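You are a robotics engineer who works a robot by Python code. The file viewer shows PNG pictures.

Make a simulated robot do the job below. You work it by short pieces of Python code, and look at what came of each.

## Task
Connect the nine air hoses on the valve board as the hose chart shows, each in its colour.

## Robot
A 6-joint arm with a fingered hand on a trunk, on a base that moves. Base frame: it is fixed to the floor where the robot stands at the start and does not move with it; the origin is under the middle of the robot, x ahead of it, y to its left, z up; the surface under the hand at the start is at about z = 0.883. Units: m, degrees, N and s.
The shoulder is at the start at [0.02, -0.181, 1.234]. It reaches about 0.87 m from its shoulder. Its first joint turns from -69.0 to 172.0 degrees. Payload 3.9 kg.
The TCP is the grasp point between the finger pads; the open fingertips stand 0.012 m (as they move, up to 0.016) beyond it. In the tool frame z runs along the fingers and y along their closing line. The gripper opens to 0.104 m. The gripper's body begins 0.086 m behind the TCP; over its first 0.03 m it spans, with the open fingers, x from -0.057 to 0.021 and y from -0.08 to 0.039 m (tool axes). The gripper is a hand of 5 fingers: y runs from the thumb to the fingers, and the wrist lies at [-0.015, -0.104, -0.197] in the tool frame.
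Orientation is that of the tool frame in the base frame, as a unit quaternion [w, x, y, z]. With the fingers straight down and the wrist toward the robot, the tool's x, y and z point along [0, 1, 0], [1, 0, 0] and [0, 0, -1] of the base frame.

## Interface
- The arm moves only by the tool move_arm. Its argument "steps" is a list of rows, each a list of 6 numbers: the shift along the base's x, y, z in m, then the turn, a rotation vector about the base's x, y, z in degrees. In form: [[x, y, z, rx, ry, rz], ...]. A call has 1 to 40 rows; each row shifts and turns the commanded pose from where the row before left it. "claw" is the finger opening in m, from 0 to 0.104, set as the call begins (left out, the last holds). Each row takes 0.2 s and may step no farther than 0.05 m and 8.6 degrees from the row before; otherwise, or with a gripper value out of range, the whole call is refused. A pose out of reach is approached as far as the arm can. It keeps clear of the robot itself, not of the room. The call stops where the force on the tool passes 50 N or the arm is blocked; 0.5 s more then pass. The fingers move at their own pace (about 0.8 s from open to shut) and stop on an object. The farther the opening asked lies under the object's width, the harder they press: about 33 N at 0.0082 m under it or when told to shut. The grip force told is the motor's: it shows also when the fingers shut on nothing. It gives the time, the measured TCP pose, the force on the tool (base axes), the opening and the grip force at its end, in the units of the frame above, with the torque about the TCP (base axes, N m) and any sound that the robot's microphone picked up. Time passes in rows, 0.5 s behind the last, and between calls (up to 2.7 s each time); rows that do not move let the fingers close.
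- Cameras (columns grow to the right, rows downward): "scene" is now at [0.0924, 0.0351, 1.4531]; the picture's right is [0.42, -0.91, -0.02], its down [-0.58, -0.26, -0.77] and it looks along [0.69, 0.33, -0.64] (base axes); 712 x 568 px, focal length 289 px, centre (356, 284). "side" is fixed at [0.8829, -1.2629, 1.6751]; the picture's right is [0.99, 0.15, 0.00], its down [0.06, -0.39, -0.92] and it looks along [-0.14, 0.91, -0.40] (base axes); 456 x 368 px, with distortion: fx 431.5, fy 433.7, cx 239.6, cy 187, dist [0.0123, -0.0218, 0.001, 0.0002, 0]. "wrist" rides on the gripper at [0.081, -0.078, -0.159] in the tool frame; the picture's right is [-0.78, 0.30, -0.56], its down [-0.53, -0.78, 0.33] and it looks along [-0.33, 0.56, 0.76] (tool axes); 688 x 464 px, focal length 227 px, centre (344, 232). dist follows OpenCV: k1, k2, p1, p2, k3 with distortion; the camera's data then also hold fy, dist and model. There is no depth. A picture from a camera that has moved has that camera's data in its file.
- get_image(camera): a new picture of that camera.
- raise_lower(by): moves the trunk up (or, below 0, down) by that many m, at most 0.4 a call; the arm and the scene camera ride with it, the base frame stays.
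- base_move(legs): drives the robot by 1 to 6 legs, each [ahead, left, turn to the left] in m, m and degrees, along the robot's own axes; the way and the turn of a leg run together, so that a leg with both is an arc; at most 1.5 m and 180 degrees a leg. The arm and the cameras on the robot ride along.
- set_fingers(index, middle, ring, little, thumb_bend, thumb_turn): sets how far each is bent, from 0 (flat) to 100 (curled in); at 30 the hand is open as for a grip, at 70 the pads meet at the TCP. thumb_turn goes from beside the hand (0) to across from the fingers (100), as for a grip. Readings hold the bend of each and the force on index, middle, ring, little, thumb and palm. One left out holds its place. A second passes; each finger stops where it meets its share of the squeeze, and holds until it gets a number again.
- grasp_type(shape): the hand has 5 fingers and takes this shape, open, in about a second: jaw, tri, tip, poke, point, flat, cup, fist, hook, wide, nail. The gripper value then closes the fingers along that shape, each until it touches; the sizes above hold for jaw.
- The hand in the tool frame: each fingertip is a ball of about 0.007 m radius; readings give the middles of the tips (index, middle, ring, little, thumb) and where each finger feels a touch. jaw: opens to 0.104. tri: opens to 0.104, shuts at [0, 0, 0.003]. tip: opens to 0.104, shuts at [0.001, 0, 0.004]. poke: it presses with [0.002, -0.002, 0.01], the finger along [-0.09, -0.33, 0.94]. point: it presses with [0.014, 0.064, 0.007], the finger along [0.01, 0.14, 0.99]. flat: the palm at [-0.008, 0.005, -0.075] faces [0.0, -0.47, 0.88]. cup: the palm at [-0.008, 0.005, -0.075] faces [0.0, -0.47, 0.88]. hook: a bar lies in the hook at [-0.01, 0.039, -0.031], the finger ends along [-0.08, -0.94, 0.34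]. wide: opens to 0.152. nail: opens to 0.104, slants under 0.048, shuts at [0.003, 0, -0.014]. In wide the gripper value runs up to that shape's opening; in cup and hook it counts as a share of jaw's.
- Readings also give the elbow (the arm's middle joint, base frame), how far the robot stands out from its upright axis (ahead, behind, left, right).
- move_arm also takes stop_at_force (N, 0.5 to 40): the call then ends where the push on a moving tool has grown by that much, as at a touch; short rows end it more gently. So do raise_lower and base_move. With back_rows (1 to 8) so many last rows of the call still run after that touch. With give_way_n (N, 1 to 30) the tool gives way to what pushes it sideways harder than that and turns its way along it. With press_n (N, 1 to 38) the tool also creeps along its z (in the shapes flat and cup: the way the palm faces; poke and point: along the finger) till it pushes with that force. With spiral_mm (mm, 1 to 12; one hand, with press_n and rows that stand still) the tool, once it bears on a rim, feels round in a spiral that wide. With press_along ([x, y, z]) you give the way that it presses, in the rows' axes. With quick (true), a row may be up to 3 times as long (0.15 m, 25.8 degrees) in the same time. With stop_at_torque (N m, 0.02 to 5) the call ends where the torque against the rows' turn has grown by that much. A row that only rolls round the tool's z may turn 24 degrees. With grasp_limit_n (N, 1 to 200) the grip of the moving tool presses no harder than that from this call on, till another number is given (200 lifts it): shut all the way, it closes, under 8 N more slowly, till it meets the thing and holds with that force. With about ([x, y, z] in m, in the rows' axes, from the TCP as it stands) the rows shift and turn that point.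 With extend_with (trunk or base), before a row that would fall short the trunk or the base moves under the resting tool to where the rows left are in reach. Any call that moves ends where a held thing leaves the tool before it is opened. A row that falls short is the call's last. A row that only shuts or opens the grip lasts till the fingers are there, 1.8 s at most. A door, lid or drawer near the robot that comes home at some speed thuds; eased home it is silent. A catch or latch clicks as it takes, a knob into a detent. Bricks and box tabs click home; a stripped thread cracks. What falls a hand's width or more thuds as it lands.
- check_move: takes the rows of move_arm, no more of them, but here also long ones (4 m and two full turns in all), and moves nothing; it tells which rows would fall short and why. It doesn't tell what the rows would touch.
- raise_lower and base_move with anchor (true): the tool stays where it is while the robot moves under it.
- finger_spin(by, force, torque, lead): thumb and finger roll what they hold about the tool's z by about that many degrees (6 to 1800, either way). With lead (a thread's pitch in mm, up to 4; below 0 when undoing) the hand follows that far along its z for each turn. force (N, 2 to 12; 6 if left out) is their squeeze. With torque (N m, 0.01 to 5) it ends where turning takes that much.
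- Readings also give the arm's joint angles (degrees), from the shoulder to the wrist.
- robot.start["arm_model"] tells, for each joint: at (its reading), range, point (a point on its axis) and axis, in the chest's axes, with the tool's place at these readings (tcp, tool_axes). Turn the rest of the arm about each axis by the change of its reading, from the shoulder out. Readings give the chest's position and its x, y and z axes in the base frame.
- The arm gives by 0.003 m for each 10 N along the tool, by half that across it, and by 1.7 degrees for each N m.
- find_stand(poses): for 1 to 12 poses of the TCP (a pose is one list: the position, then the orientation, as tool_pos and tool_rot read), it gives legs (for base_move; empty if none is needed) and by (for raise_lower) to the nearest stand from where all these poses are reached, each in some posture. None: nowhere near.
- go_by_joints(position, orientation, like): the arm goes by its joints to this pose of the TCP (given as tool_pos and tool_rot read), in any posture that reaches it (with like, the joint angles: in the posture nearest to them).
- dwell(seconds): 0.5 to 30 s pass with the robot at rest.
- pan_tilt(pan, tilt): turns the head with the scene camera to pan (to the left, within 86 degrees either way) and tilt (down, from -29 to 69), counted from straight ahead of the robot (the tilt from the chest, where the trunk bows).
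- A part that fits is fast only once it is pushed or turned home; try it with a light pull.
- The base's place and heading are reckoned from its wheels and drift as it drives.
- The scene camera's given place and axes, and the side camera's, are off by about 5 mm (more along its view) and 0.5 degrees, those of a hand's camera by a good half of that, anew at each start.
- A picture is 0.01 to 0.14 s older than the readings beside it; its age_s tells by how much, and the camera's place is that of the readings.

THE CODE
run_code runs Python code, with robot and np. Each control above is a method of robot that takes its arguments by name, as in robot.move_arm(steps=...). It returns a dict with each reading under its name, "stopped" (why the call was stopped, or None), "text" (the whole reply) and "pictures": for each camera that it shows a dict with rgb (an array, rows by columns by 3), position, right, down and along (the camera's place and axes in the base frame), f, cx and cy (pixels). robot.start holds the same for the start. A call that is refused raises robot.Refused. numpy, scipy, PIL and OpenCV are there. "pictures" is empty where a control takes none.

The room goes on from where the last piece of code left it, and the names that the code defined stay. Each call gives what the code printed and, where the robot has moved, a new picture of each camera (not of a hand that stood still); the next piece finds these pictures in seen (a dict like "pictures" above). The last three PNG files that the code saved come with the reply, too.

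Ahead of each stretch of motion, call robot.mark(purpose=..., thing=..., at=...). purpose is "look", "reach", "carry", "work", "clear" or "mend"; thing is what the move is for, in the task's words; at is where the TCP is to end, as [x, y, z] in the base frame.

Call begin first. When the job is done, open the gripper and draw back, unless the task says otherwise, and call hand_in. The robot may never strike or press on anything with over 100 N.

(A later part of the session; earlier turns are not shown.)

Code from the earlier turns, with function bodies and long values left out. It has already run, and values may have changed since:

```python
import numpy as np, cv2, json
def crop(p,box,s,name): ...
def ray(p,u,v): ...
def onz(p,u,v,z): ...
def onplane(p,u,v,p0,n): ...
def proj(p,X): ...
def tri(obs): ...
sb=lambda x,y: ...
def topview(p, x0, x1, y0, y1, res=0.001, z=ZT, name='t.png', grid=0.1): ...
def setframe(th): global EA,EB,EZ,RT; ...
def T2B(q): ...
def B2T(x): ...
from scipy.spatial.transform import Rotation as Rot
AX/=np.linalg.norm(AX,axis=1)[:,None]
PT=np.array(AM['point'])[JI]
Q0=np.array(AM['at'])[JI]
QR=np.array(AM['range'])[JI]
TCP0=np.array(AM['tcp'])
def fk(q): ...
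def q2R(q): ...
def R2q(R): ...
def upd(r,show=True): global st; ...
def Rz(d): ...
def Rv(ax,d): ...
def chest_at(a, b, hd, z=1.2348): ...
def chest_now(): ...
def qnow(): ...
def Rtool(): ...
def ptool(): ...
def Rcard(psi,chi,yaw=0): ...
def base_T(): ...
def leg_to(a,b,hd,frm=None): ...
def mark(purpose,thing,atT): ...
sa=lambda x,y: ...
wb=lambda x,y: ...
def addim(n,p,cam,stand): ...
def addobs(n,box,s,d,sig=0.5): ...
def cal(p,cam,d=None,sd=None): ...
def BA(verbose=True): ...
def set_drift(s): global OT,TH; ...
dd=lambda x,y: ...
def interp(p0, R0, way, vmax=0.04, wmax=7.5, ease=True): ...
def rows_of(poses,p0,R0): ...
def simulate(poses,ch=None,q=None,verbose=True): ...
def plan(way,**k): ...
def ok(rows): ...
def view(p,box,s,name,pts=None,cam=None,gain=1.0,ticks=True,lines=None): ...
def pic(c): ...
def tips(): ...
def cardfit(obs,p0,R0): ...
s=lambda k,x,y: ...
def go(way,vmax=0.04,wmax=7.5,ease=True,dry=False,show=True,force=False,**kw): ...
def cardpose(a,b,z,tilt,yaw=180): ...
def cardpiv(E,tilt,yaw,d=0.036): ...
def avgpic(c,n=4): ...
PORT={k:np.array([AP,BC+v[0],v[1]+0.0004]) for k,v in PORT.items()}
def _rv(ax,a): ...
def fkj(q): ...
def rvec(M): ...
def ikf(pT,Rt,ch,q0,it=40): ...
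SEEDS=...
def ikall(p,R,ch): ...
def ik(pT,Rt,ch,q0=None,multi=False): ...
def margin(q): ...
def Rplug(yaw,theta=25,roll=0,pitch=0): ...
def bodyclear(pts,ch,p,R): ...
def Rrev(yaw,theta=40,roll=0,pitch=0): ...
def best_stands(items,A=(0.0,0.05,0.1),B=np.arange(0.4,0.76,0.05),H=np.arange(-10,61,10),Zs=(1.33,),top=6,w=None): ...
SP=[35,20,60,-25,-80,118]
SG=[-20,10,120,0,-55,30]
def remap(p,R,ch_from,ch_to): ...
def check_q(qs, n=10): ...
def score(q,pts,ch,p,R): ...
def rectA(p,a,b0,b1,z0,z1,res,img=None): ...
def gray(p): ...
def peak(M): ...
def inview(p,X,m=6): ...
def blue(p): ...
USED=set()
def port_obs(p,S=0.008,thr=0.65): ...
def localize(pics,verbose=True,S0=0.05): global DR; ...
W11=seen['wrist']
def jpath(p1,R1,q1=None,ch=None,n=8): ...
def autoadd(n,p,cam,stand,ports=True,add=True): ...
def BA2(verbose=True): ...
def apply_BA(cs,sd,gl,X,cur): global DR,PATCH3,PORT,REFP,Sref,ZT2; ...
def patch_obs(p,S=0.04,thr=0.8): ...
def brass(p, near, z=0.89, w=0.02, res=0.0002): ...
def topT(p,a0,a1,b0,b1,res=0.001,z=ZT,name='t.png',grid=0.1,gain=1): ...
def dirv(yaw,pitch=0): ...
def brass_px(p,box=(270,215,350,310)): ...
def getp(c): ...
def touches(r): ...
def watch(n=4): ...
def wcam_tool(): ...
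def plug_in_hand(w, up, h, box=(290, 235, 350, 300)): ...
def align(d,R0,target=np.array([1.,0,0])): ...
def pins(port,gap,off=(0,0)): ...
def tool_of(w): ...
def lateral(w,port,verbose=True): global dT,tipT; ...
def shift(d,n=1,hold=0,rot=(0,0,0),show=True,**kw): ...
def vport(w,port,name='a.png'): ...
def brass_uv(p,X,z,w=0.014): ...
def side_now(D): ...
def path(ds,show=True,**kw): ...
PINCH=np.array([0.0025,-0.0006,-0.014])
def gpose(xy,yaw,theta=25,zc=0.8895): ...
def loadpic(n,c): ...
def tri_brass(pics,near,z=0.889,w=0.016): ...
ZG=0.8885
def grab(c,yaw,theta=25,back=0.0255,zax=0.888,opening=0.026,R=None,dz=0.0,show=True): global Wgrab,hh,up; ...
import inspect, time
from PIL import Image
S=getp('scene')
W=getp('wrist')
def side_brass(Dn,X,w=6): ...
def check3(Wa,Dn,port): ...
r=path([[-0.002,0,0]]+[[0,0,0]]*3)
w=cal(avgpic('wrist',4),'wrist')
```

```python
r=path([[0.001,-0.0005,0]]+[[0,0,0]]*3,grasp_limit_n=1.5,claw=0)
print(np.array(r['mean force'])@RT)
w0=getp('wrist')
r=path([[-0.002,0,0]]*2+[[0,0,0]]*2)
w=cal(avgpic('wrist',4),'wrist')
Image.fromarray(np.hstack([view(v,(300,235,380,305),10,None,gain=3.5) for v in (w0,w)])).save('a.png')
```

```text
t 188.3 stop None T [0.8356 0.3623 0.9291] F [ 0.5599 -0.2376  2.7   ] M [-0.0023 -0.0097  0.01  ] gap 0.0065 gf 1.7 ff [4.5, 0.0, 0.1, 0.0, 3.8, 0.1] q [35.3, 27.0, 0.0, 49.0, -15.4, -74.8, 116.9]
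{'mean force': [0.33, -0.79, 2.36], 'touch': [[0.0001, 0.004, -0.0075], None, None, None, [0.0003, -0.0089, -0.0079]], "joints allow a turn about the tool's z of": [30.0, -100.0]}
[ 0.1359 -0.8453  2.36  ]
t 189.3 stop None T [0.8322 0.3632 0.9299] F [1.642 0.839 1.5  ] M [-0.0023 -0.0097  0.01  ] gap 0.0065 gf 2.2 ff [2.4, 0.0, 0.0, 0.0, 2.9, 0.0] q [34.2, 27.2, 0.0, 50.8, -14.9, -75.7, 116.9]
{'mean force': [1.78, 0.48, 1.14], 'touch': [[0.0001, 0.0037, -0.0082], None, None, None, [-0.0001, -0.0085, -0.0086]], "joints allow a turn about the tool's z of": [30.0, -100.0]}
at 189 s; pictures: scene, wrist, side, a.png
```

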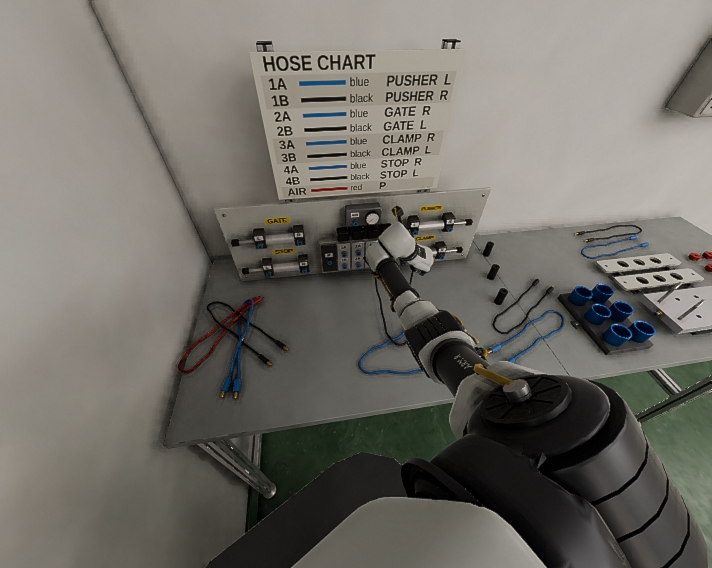

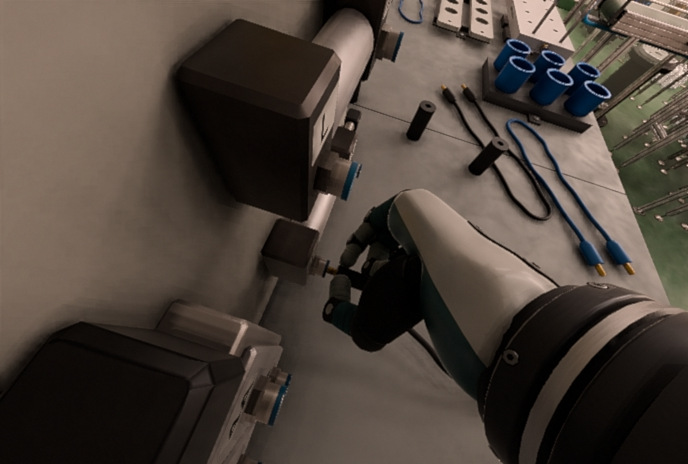

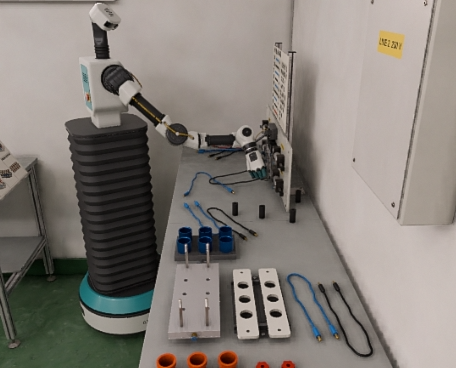

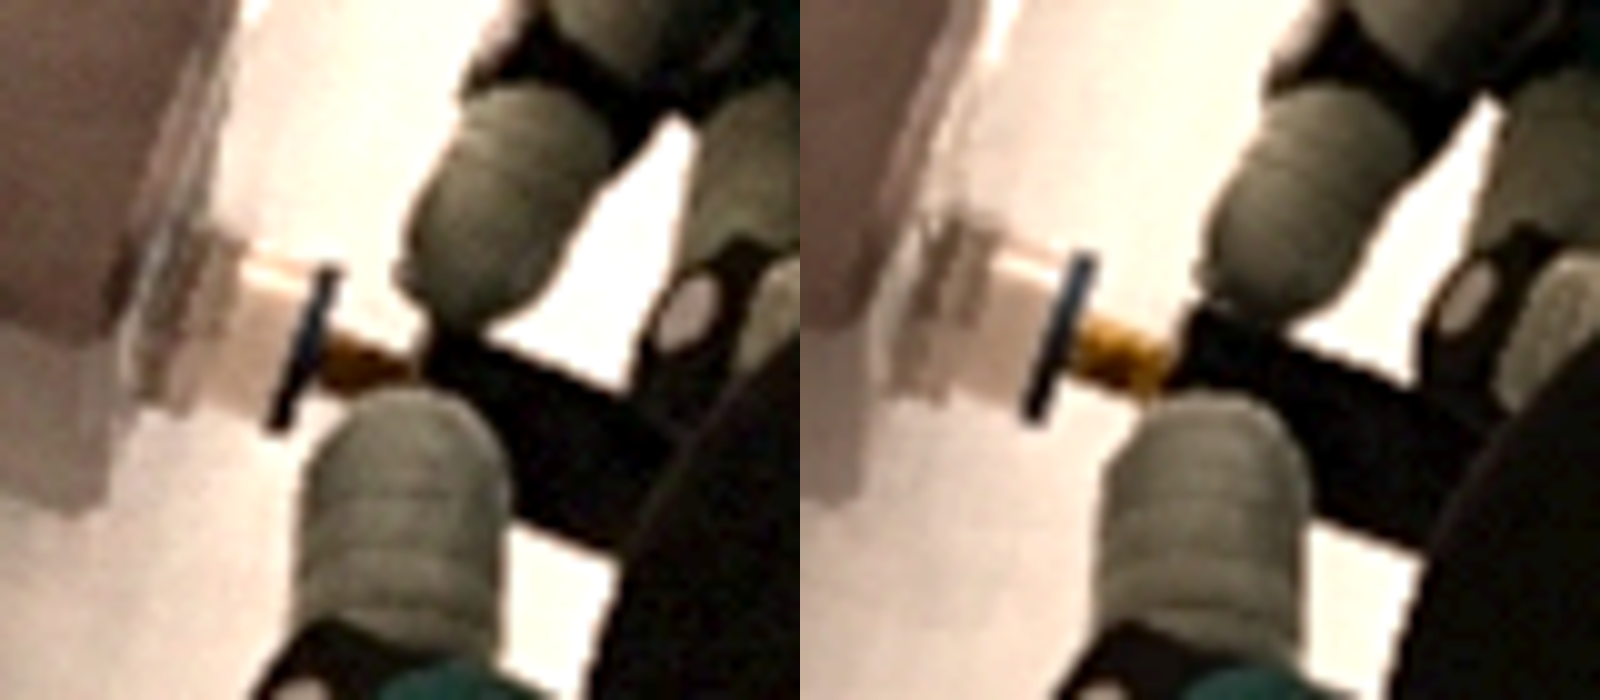

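```python
pcur=ptool()+Rtool()@PINCH;tgt=np.array([0.8135,PORT['CL'][1],PORT['CL'][2]]);d=tgt-pcur;print(pcur,d)
r=path([[0,0,0]]*2+[d/3]*3,claw=0.017)
w=getp('wrist');view(w,(290,235,380,305),10,'a.png',gain=3,pts=[ptool()+Rtool()@PINCH],lines=[(PORT['CL'],PORT['CL']-[0.05,0,0])]);print(ptool()+Rtool()@PINCH,tips()[[0,4]])
```

```text
[0.8285 0.3625 0.9436] [-0.015   0.003  -0.0044]
t 191.5 stop None T [0.817  0.3668 0.9254] F [ 1.0892  0.2521 -0.7   ] M [-0.0144 -0.0171 -0.02  ] gap 0.017 gf 0.1 ff [0.0, 0.0, 0.0, 0.1, 0.1, 0.0] q [30.0, 27.2, 0.0, 56.7, -14.0, -78.3, 117.9]
{"joints allow a turn about the tool's z of": [40.0, -100.0]}
[0.8133 0.3661 0.9391] [[0.8133 0.3495 0.9378]
 [0.8144 0.3824 0.9421]]
at 191 s; pictures: scene, wrist, side, a.png
```

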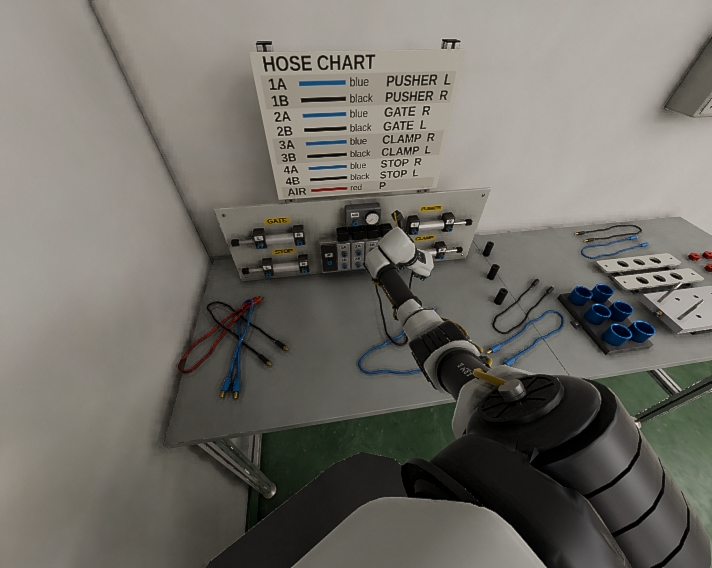

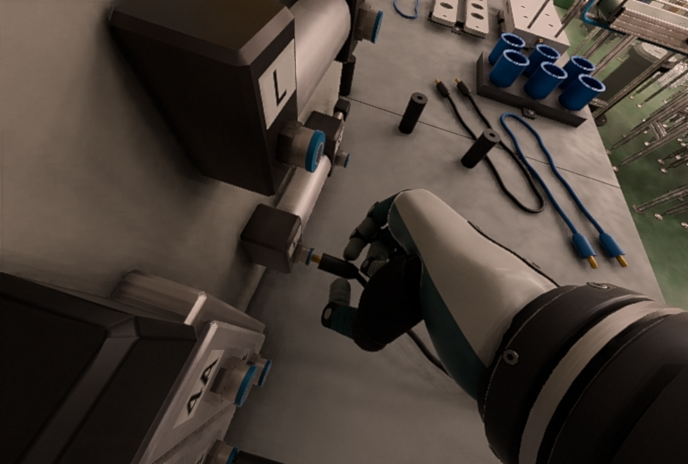

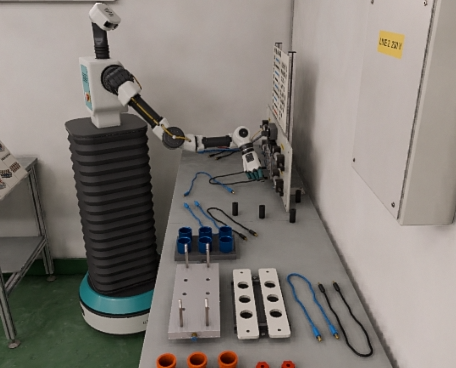

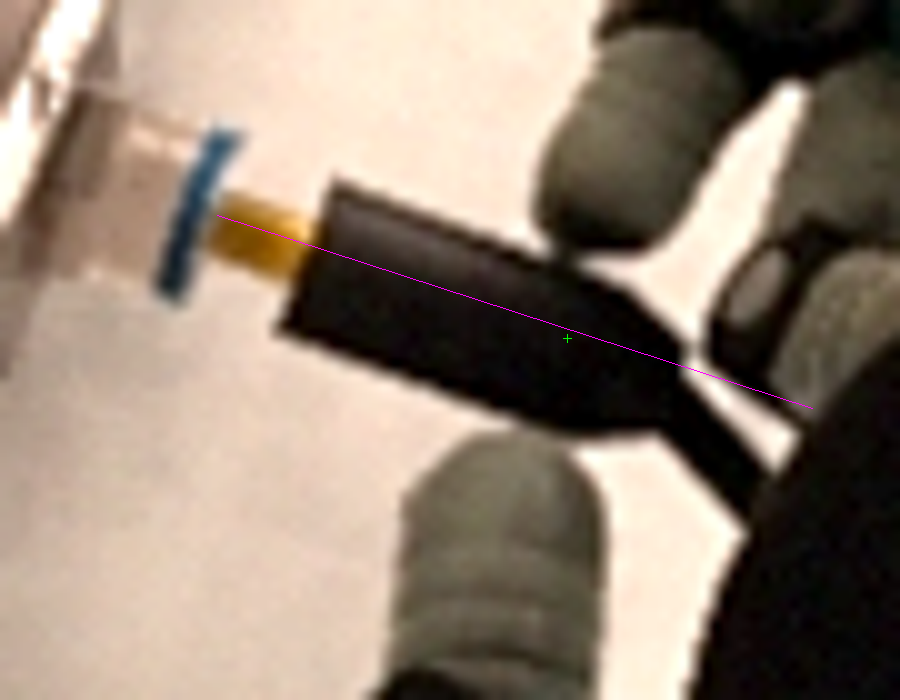

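```python
mark('work','push black hose plug into CLAMP L',ptool()+[0.016,0,0])
r=path([[0.002,0,0]]+[[0,0,0]]*3,claw=0,grasp_limit_n=22)
r=path([[0.002,0,0]]*9,stop_at_force=26)
w=getp('wrist');view(w,(290,235,380,305),10,'a.png',gain=3);print(r.get('heard'))
```

```text
t 192.8 stop None T [0.8177 0.366  0.9244] F [-1.2891 -2.364  -0.2   ] M [ 0.0365 -0.0191 -0.06  ] gap 0.0073 gf 22.3 ff [18.7, 0.1, 0.0, 0.1, 16.4, 0.0] q [30.4, 27.2, 0.0, 56.1, -14.1, -78.0, 117.9]
{'mean force': [-1.53, -1.38, -0.06], 'touch': [[0.0048, 0.0059, -0.0099], None, None, None, [0.0009, -0.0077, -0.0115]], "joints allow a turn about the tool's z of": [40.0, -100.0]}
t 195.1 stop None T [0.8284 0.3668 0.926 ] F [-17.7791   0.0628   3.1   ] M [ 0.0232 -0.1599 -0.12  ] gap 0.008 gf 21.9 ff [21.0, 0.1, 0.0, 0.0, 21.5, 0.1] q [34.8, 26.6, 0.0, 48.6, -15.6, -74.7, 117.7]
{'touch': [[0.0063, 0.0059, -0.01], None, None, None, [0.0013, -0.0064, -0.0129]], "joints allow a turn about the tool's z of": [20.0, -90.0], 'heard': 'snap'}
snap
at 195 s; pictures: scene, wrist, side, a.png
```

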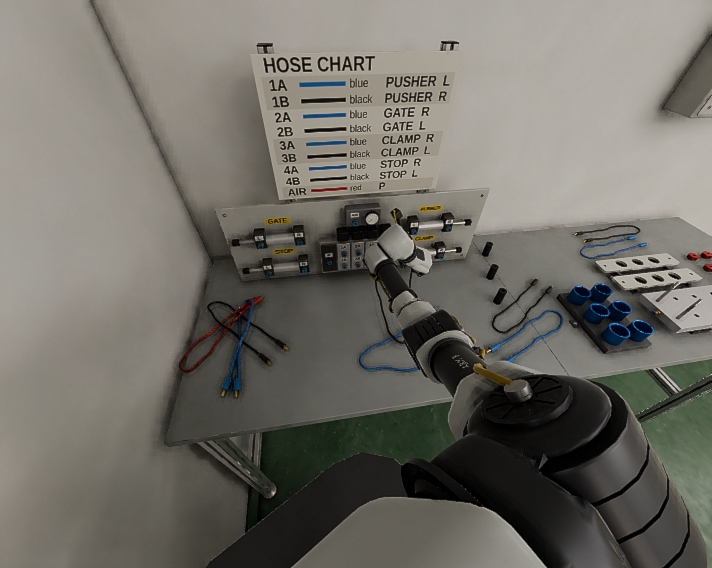

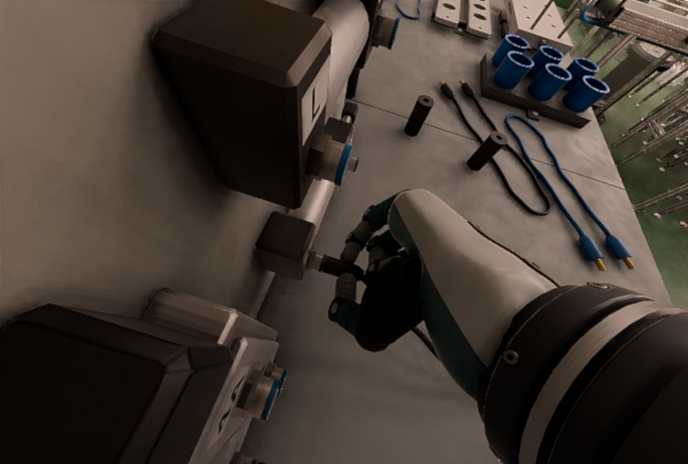

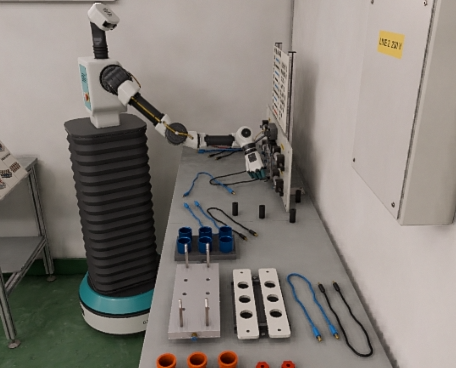

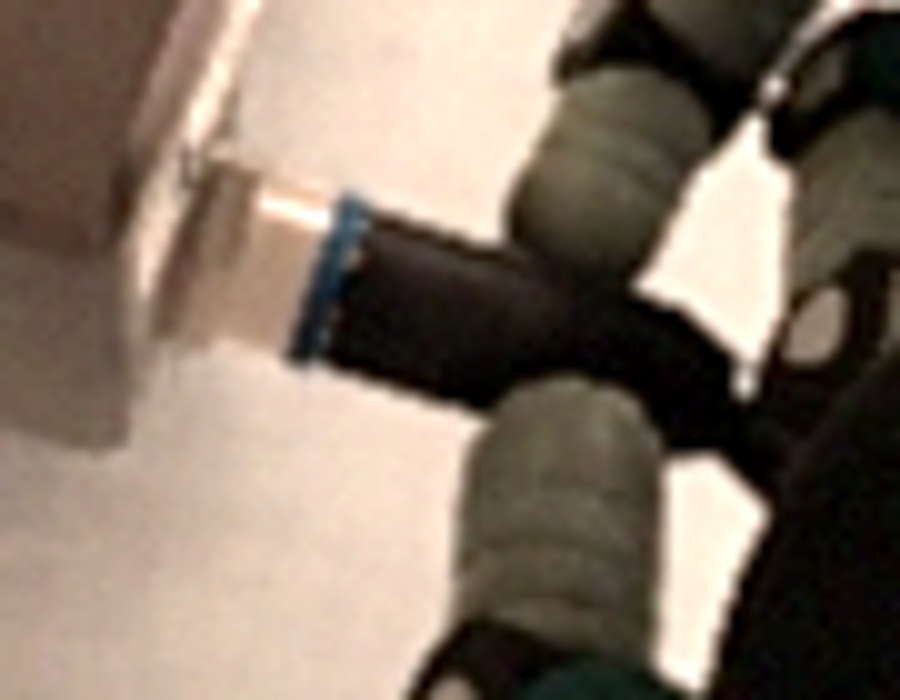

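```python
USED.add('CL')
Wk=cal(avgpic('wrist',4),'wrist')
mark('work','light pull on the black hose at CLAMP L',ptool()+[-0.003,0,0])
r=path([[-0.0033,0,0]]*3+[[0,0,0]]*2);print(np.array(r['mean force'])@RT)
topT(Wk,0.42,0.9,-0.2,0.35,res=0.0006,z=0.888,name='t.png',grid=0.05,gain=1.6)
print(QR)
```

```text
t 196.2 stop None T [0.8264 0.364  0.9257] F [-0.4843 -2.8663  0.3   ] M [ 0.0315  0.0027 -0.04  ] gap 0.0072 gf 21.9 ff [21.5, 0.2, 0.0, 0.0, 17.2, 0.0] q [32.8, 26.9, 0.0, 52.4, -15.0, -76.3, 117.7]
{'mean force': [0.13, -2.95, 0.08], 'touch': [[0.0061, 0.0058, -0.0099], None, None, None, [0.0014, -0.0058, -0.0125]], "joints allow a turn about the tool's z of": [30.0, -100.0]}
[-0.564  -2.8985  0.08  ]
[[ -66.  170.]
 [ -23.  147.]
 [   2.  144.]
 [-164.  164.]
 [-115.  115.]
 [-172.  172.]]
at 196 s; pictures: scene, wrist, side, t.png
```

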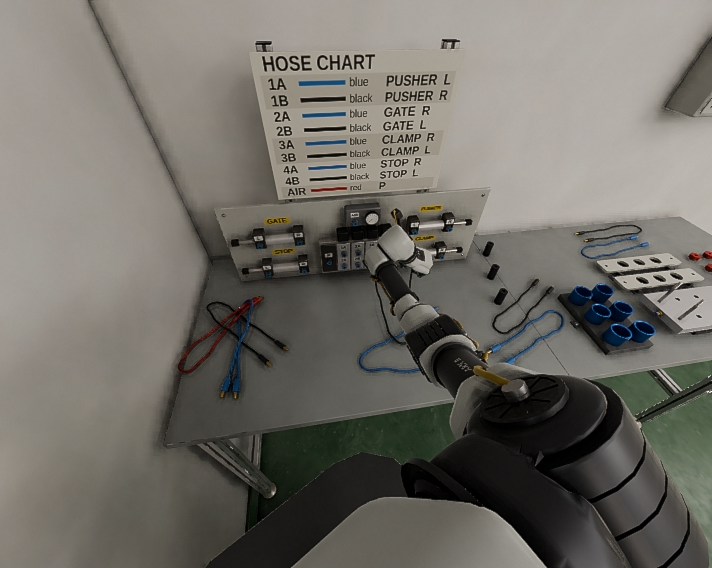

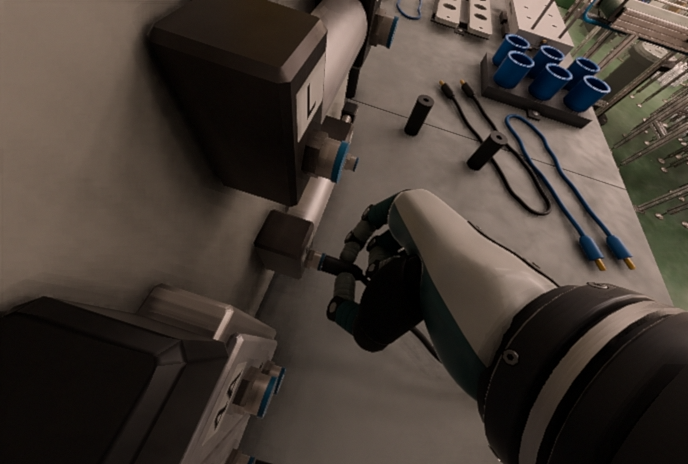

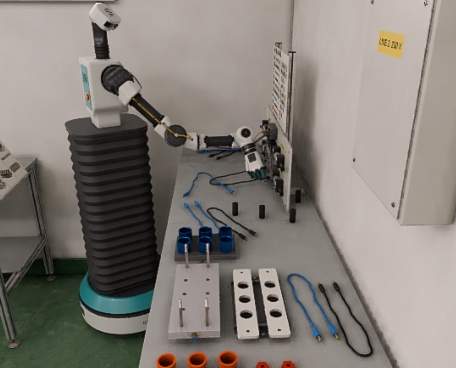

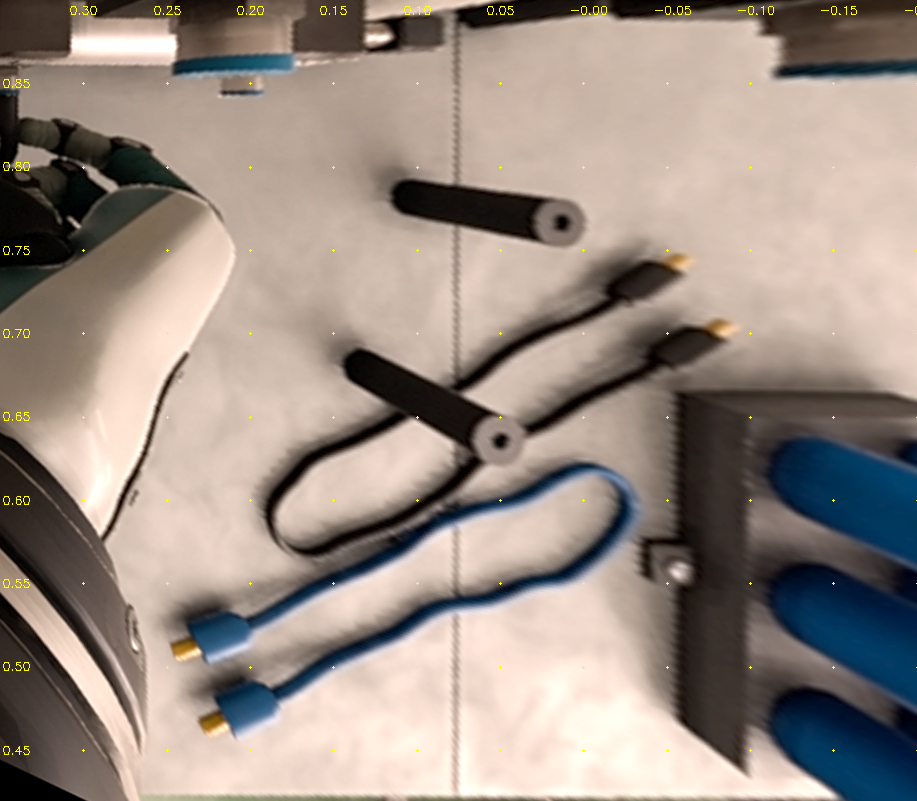

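```python
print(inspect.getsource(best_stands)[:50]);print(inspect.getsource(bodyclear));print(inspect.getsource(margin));print(SP,SG,len(SEEDS))
def gp(c,yaw,theta=25,back=0.0255):
    R=Rplug(yaw,theta);return np.r_[np.array(c[:2])-dirv(yaw)[:2]*back,ZG]-R@PINCH,R
cands={'NRK':((0.743,-0.056),-67),'LK':((0.559,0.805),-135),'LK2':((0.599,0.765),-135),'LB':((0.49,0.882),180),'RED':((0.79,0.85),-45),'MBf':((0.455,0.275),-90),'MBr':((0.655,0.32),-50),'NRB':((0.508,0.243),112)}
for k,(c,y) in cands.items():
    p,R=gp(c,y);print(k)
    best_stands([(p,R,[15,30,70,-10,-80,150])],A=(0.0,0.1),B=np.arange(max(-0.5,c[1]-0.3),min(0.73,c[1]+0.6),0.1),H=np.arange(-60,61,15),Zs=(1.34,),top=3)
```

```text
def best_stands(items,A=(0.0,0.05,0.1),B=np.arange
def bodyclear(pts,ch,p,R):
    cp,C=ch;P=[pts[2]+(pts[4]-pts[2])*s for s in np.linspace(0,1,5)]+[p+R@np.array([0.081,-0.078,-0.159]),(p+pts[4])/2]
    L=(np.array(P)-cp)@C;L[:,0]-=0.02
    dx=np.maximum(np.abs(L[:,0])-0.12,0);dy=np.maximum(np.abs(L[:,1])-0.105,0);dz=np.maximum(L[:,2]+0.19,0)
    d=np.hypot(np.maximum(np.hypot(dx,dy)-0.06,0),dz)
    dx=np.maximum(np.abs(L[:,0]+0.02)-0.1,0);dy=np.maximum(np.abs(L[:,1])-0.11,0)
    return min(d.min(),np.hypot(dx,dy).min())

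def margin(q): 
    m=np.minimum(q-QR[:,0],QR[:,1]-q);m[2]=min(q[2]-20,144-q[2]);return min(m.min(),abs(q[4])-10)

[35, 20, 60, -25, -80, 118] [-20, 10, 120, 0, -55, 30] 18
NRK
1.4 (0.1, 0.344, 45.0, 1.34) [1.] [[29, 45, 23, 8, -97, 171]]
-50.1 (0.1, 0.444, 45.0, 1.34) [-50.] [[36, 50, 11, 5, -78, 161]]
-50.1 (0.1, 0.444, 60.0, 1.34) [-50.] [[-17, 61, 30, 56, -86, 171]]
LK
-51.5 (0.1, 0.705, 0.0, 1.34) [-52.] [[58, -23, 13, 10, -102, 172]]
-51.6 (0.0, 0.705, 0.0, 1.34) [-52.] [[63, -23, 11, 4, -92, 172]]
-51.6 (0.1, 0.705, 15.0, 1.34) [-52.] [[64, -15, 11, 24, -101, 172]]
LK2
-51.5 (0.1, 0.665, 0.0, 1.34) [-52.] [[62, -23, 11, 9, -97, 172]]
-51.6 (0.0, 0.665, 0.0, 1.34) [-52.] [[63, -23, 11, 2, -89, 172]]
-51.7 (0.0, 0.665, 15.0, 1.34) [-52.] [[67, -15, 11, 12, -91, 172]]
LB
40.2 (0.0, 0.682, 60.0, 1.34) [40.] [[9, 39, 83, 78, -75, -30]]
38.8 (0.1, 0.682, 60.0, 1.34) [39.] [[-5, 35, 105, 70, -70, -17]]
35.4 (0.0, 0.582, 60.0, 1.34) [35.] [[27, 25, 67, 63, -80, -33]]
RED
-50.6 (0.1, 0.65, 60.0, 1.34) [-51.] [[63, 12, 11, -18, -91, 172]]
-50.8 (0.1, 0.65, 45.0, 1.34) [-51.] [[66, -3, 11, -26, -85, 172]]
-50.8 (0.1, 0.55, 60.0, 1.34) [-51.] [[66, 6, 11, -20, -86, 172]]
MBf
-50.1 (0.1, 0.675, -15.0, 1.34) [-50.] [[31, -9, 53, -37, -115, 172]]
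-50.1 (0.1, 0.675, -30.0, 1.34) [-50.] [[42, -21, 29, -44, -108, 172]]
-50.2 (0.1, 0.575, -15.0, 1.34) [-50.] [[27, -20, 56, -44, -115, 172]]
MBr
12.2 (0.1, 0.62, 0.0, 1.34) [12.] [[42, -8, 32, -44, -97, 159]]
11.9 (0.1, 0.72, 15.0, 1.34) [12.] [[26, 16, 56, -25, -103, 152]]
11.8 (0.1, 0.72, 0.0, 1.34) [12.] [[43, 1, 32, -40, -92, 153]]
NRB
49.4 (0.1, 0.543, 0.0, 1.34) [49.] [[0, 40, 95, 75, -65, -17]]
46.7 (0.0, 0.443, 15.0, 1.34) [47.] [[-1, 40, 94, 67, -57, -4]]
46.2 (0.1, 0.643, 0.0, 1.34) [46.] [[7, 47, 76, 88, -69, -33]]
at 196 s; pictures: none, as the robot has not moved
```

```python
t0=time.time()
def anyposture(p,R,A,B,H,Zs=(1.34,),top=5):
    out=[]
    for z in Zs:
      for a in A:
        for b in B:
            for h in H:
                ch=chest_at(a,b,h,z)
                sh=ch[0]+ch[1]@np.array([0.0,-0.181,0]);wr=p+R@np.array([-0.015,-0.104,-0.197])
                if np.linalg.norm(wr-sh)>0.72: continue
                for q,pts in ikall(p,R,ch): out.append((score(q,pts,ch,p,R),(a,round(float(b),2),int(h),z),q.round().astype(int).tolist()))
    out.sort(key=lambda t:-t[0])
    for o in out[:top]: print('  ',round(o[0],1),o[1],o[2])
    return out
for k in ('NRK','RED','LK'):
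    c,y=cands[k];p,R=gp(c,y);print(k)
    o=anyposture(p,R,(0.11,),np.arange(min(0.72,c[1]+0.5),c[1]-0.35,-0.15),np.arange(-30,91,30),top=6)
    print(time.time()-t0)
```

```text
NRK
   20.2 (0.11, -0.01, 90, 1.34) [-46, 72, 46, -79, 90, 19]
   16.6 (0.11, 0.29, 60, 1.34) [-17, 68, 37, -120, 94, -5]
   10.8 (0.11, 0.29, 60, 1.34) [-24, 65, 62, 64, -98, -161]
   9.6 (0.11, -0.01, 90, 1.34) [-56, 82, 72, 112, -79, -139]
   4.7 (0.11, 0.14, 60, 1.34) [5, 59, 46, -139, 110, 6]
   4.5 (0.11, -0.16, 90, 1.34) [11, 60, 24, -128, 110, 18]
5.593369960784912
RED
   -23.7 (0.11, 0.72, 90, 1.34) [20, 58, 23, -150, 106, -1]
   -23.7 (0.11, 0.72, 90, 1.34) [15, 49, 42, 35, -114, -164]
6.207487106323242
LK
   44.8 (0.11, 0.57, 90, 1.34) [-19, 68, 80, 119, -70, -65]
   34.8 (0.11, 0.57, 90, 1.34) [-15, 59, 56, -66, 80, 95]
   12.0 (0.11, 0.72, 60, 1.34) [11, 41, 58, -103, 103, 93]
   9.9 (0.11, 0.72, 60, 1.34) [8, 39, 84, 82, -105, -63]
   9.0 (0.11, 0.57, 60, 1.34) [40, 25, 29, -126, 101, 88]
   6.4 (0.11, 0.57, 60, 1.34) [36, 19, 54, 57, -109, -70]
7.306889533996582
at 196 s; pictures: none, as the robot has not moved
```

```python
Sa=cal(avgpic('scene',12),'scene')
topT(Sa,0.42,0.9,0.66,1.06,res=0.0005,z=0.888,name='t.png',grid=0.05,gain=1.5)
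view(W11,(0,0,688,464),2,'a.png',gain=1.5)
```

```text
at 196 s; pictures: t.png, a.png
```

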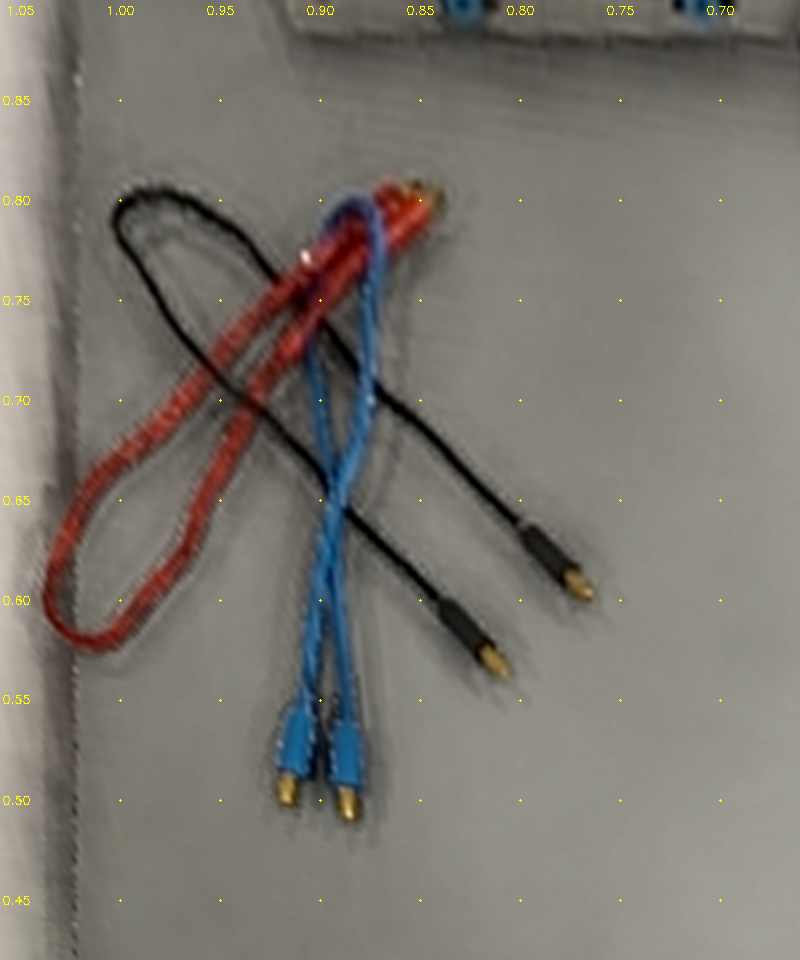

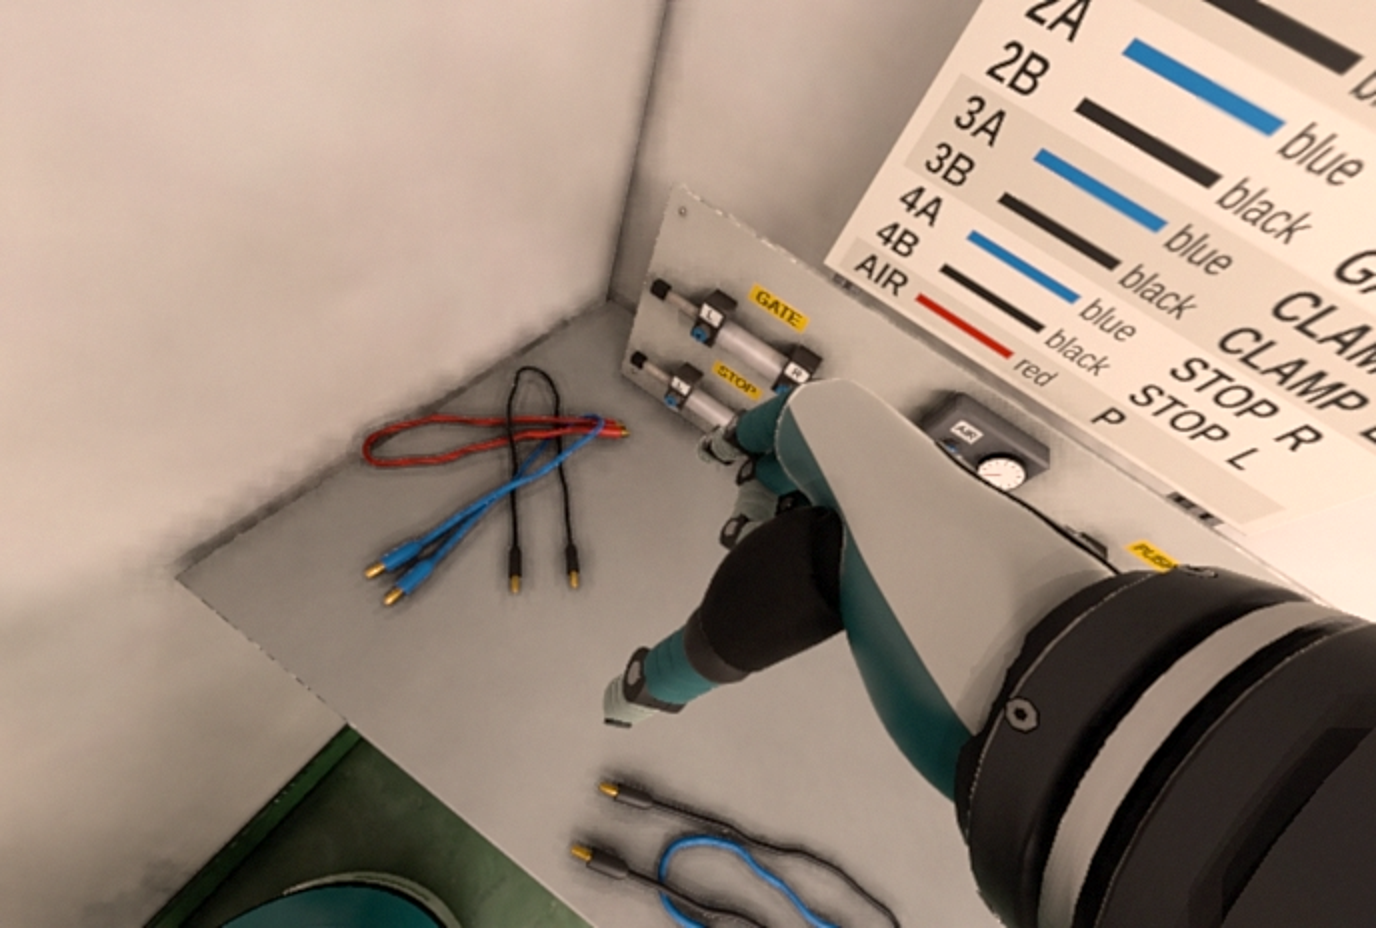

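```python
for nm,near in (('A',(0.743,-0.056)),('B',(0.704,-0.083))):
    print(nm,brass(Wk,near,0.888,0.016),brass(Sa,near,0.888,0.016))
TIP0=np.array([0.0269,-0.0046,0.0037])
def ipose(port,gap=-0.016,roll=0,yaw=0):
    R=Rplug(yaw,roll=roll);return PORT[port]+[-gap,0,0]-R@TIP0,R
for y in (-67,-57):
    p,R=gp((0.743,-0.056),y)
    print(y)
    best_stands([(p,R,[15,30,60,-10,-80,150]),(*ipose('4B',roll=8),SP)],A=(0.12,),B=np.arange(0.1,0.55,0.05),H=np.arange(0,71,10),Zs=(1.34,1.28),top=4)
    best_stands([(p,R,[15,30,60,-10,-80,150])],A=(0.12,),B=np.arange(0.1,0.55,0.05),H=np.arange(0,71,10),Zs=(1.34,1.28),top=3)
```

```text
Traceback (most recent call last):
  File "code106", line 3, in <module>
    print(nm,brass(Wk,near,0.888,0.016),brass(Sa,near,0.888,0.016))
                                        ~~~~~^^^^^^^^^^^^^^^^^^^^^
  File "code45", line 23, in brass
    n,L,stt,ce=cv2.connectedComponentsWithStats(M);k=1+np.argmax(stt[1:,4]);yy,xx=np.nonzero(L==k)
                                                       ~~~~~~~~~^^^^^^^^^^^
ValueError: attempt to get argmax of an empty sequence
at 196 s; pictures: none, as the robot has not moved
```

```python
for nm,near in (('A',(0.743,-0.056)),('B',(0.704,-0.083))):
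    print(nm,brass(Wk,near,0.888,0.016))
TIP0=np.array([0.0269,-0.0046,0.0037])
def ipose(port,gap=-0.016,roll=0,yaw=0):
    R=Rplug(yaw,roll=roll);return PORT[port]+[-gap,0,0]-R@TIP0,R
for y in (-67,-57):
    p,R=gp((0.743,-0.056),y)
    print(y)
    o=best_stands([(p,R,[15,30,60,-10,-80,150]),(*ipose('4B',roll=8),SP)],A=(0.12,),B=np.arange(0.1,0.55,0.05),H=np.arange(0,71,10),Zs=(1.34,1.28),top=4)
    o=best_stands([(p,R,[15,30,60,-10,-80,150])],A=(0.12,),B=np.arange(0.1,0.55,0.05),H=np.arange(0,71,10),Zs=(1.34,1.28),top=3)
```

```text
A (array([ 0.7422, -0.0531]), np.float64(120.87293583566208), array([0.007 , 0.0132]))
B (array([ 0.7025, -0.0783]), np.float64(117.92675285514396), array([0.0078, 0.0136]))
-67
8.8 (0.12, 0.45, 40.0, 1.28) [ 9. 14.] [[22, 53, 33, 14, -101, 163], [36, 13, 66, -27, -101, 127]]
6.4 (0.12, 0.4, 30.0, 1.28) [ 6. 20.] [[42, 37, 26, -8, -102, 162], [50, -3, 43, -39, -91, 131]]
5.1 (0.12, 0.35, 30.0, 1.28) [5. 6.] [[39, 33, 36, -8, -110, 165], [59, -7, 26, -40, -87, 139]]
1.7 (0.12, 0.4, 40.0, 1.28) [ 2. 16.] [[17, 51, 47, 19, -110, 170], [42, 8, 58, -31, -99, 130]]
8.8 (0.12, 0.45, 40.0, 1.28) [9.] [[22, 53, 33, 14, -101, 163]]
6.4 (0.12, 0.4, 30.0, 1.28) [6.] [[42, 37, 26, -8, -102, 162]]
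5.1 (0.12, 0.35, 30.0, 1.28) [5.] [[39, 33, 36, -8, -110, 165]]
-57
16.1 (0.12, 0.45, 30.0, 1.28) [16. 22.] [[30, 43, 38, -3, -99, 153], [45, 1, 53, -36, -93, 126]]
13.0 (0.12, 0.5, 40.0, 1.28) [14. 13.] [[7, 59, 41, 24, -93, 158], [31, 19, 73, -21, -102, 125]]
12.0 (0.12, 0.45, 40.0, 1.34) [12. 23.] [[17, 49, 32, 12, -89, 160], [34, 12, 58, -27, -92, 132]]
8.7 (0.12, 0.4, 30.0, 1.28) [ 9. 20.] [[28, 39, 47, -3, -106, 157], [50, -3, 43, -39, -91, 131]]
16.1 (0.12, 0.45, 30.0, 1.28) [16.] [[30, 43, 38, -3, -99, 153]]
14.0 (0.12, 0.5, 40.0, 1.28) [14.] [[7, 59, 41, 24, -93, 158]]
12.0 (0.12, 0.45, 40.0, 1.34) [12.] [[17, 49, 32, 12, -89, 160]]
at 196 s; pictures: none, as the robot has not moved
```

```python
def rel_pose(p,R,stand):
    a0,b0,h0=base_T();Q=Rz(h0-stand[2]);return np.r_[a0,b0,0]+Q@(np.array(p)-np.r_[stand[0],stand[1],0]),Q@R
def drive(a,b,hd,S0=0.03,**kw):
    r=upd(robot.base_move(legs=[leg_to(a,b,hd)],**kw));loc(S0);return r
def loc(S0=0.02,cams=('scene','wrist')):
    global S,W
    S=cal(avgpic('scene',3),'scene');W=cal(avgpic('wrist',2),'wrist')
    return localize([{'scene':S,'wrist':W}[c] for c in cams],S0=S0)
r=path([[-0.0025,0,0]]+[[0,0,0]]*2,show=False);print('pull',np.array(r['mean force'])@RT)
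w=getp('wrist');view(w,(290,235,380,305),8,'a.png',gain=3)
stand=(0.118,0.45,38)
pg,Rg=gp((0.742,-0.053),-58);ph=pg+[0,0,0.085]
p1,R1=rel_pose(ph+[0,0,0.04],Rg,stand);print(p1)
p0=ptool();R0=Rtool()
way=[(p0+[-0.004,0,0.022],R0),(p0+[-0.06,-0.03,0.06],Rz(-8)@R0),(p1,R1)]
print(go(way,dry=True))
```

```text
pull [ 4.2067 -2.6069 -0.12  ]
[0.6019 0.0771 0.9998]
rows 12 err 0.469 qmin [-45.  42.  67.  29. -65.  14.] qmax [ 22.  96.  97.  59. -49. 107.] qend [-45.  94.  85.  59. -65. 107.] step 23.0 elbow minz 1.123 wrist max a,b 0.71 0.351
True
at 197 s; pictures: scene, wrist, side, a.png
```

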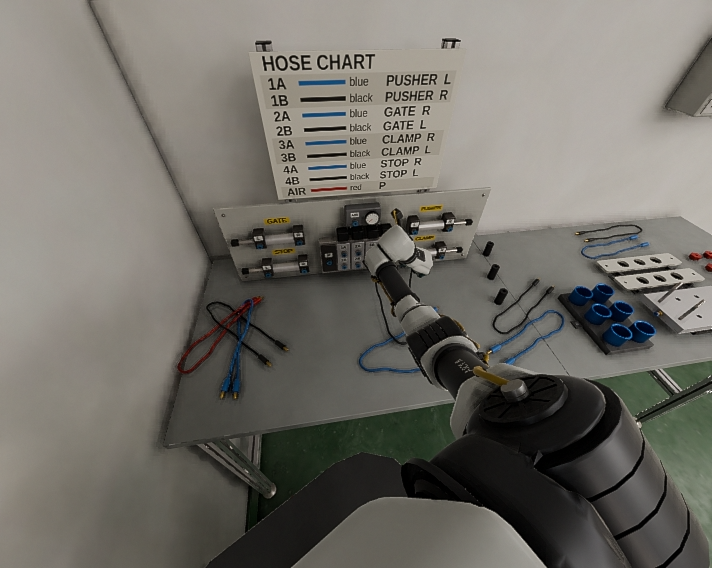

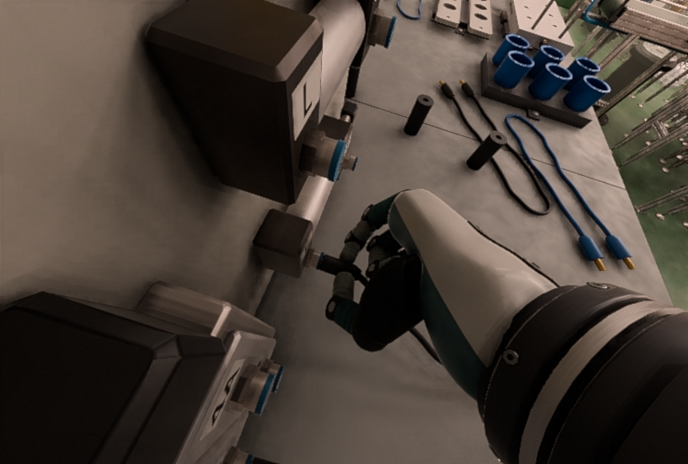

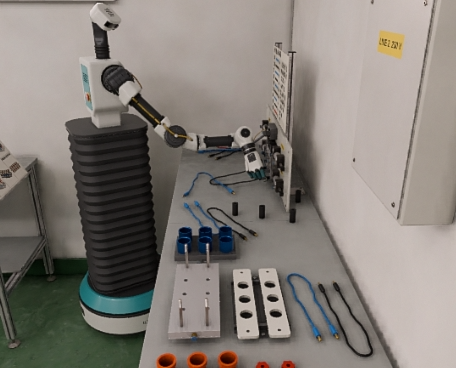

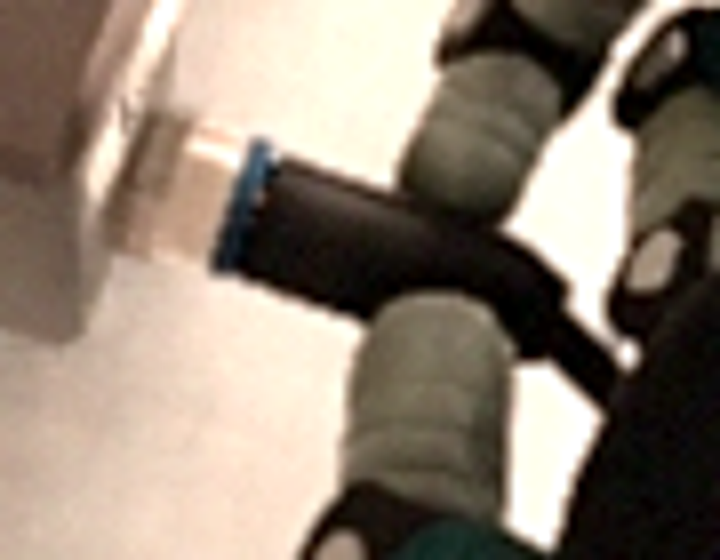

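```python
poses=interp(ptool(),Rtool(),way,vmax=0.04,wmax=7.5);Q,E=simulate(poses,verbose=False)
for q,e,(p,R) in zip(Q,E,poses): print(q.round(),round(e,3),p.round(3))
print(ikall(p1,R1,chest_now()))
```

```text
[ 22.  42.  67.  29. -56.  14.] 0.0 [0.822 0.365 0.938]
[ 14.  47.  78.  31. -59.  24.] 0.0 [0.8   0.355 0.962]
[  4.  55.  87.  32. -59.  37.] 0.0 [0.773 0.338 0.98 ]
[ -8.  65.  92.  34. -57.  54.] 0.0 [0.749 0.31  0.987]
[-26.  80.  95.  36. -49.  76.] 0.017 [0.729 0.277 0.989]
[-34.  88.  96.  40. -49.  87.] 0.208 [0.709 0.246 0.99 ]
[-36.  90.  97.  43. -53.  93.] 0.332 [0.688 0.213 0.992]
[-43.  96.  95.  47. -55. 102.] 0.398 [0.668 0.181 0.994]
[-43.  95.  93.  50. -60. 104.] 0.44 [0.647 0.148 0.996]
[-44.  95.  90.  54. -63. 106.] 0.469 [0.626 0.115 0.998]
[-45.  95.  86.  58. -65. 107.] 0.464 [0.608 0.087 0.999]
[-45.  94.  85.  59. -65. 107.] 0.457 [0.602 0.077 1.   ]
[]
at 197 s; pictures: none, as the robot has not moved
```

```python
print(robot.start['arm_model'].keys() if isinstance(robot.start['arm_model'],dict) else robot.start['arm_model'])
import types,dis
used=set()
def gl(code):
    s={i.argval for i in dis.get_instructions(code) if i.opname=='LOAD_GLOBAL'}
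    for c_ in code.co_consts:
        if isinstance(c_,types.CodeType): s|=gl(c_)
    return s
for k_,v_ in list(globals().items()):
    if isinstance(v_,types.FunctionType) and v_.__module__==gl.__module__:
        used|={g for g in gl(v_.__code__) if g in globals() and not callable(globals()[g]) and not isinstance(globals()[g],types.ModuleType)}
print(sorted(used))
```

```text
dict_keys(['at', 'range', 'point', 'axis', 'slides', 'tcp', 'tool_axes'])
['AB', 'AX', 'BOW', 'CAL', 'CM', 'D', 'DR', 'Dc', 'EA', 'EB', 'EZ', 'IM', 'JI', 'LX', 'OBS', 'OT', 'PATCH', 'PATCH3', 'PG', 'PINCH', 'PORT', 'PT', 'Q0', 'QR', 'R0', 'REFP', 'RES', 'RING', 'RT', 'RT0', 'Rins', 'Rrel', 'S', 'S10', 'S3', 'S7', 'SEEDS', 'SOFF', 'STD', 'Sref', 'TCP0', 'TH', 'TH0', 'TIP0', 'USED', 'W', 'W3', 'WT', 'Wgrab', 'Z', 'ZG', 'ZP', 'ZT', 'dT', 'hh', 'prel', 'robot', 'seen', 'st', 'tipT', 'up']
at 197 s; pictures: none, as the robot has not moved
```

```python
_ta=np.array(robot.start['arm_model']['tool_axes'],float)
def fkj(q):
    R=np.eye(3);t=np.zeros(3);pts=[];axs=[]
    for i in range(6):
        pts.append(R@PT[i]+t);axs.append(R@AX[i])
        Ri=_rv(AX[i],np.radians(q[i]-Q0[i]));t=t+R@(PT[i]-Ri@PT[i]);R=R@Ri
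    return R@TCP0+t,R@_RTOOL0,np.array(pts),np.array(axs)
best=None
for M_ in (_ta,_ta.T):
    _RTOOL0=Rot.from_matrix(M_).as_matrix();cp_,C_=chest_now();p_,R_,_,_=fkj(qnow());e_=np.degrees(np.linalg.norm(rvec(C_@R_@Rtool().T)));print(e_,C_@p_+cp_-ptool())
    if best is None or e_<best[0]: best=(e_,_RTOOL0)
_RTOOL0=best[1]
print(go(way,dry=True))
```

```text
3.5762294590836574 [-0.0018  0.0001  0.0033]
0.10816845351260812 [-0.0018  0.0001  0.0033]
rows 12 err 0.0 qmin [   5.   28.   56.  -14. -112.  117.] qmax [ 32.  62.  80.  30. -79. 166.] qend [   5.   62.   63.   30. -112.  166.] step 10.0 elbow minz 1.097 wrist max a,b 0.729 0.457
True
at 197 s; pictures: scene, wrist, side
```

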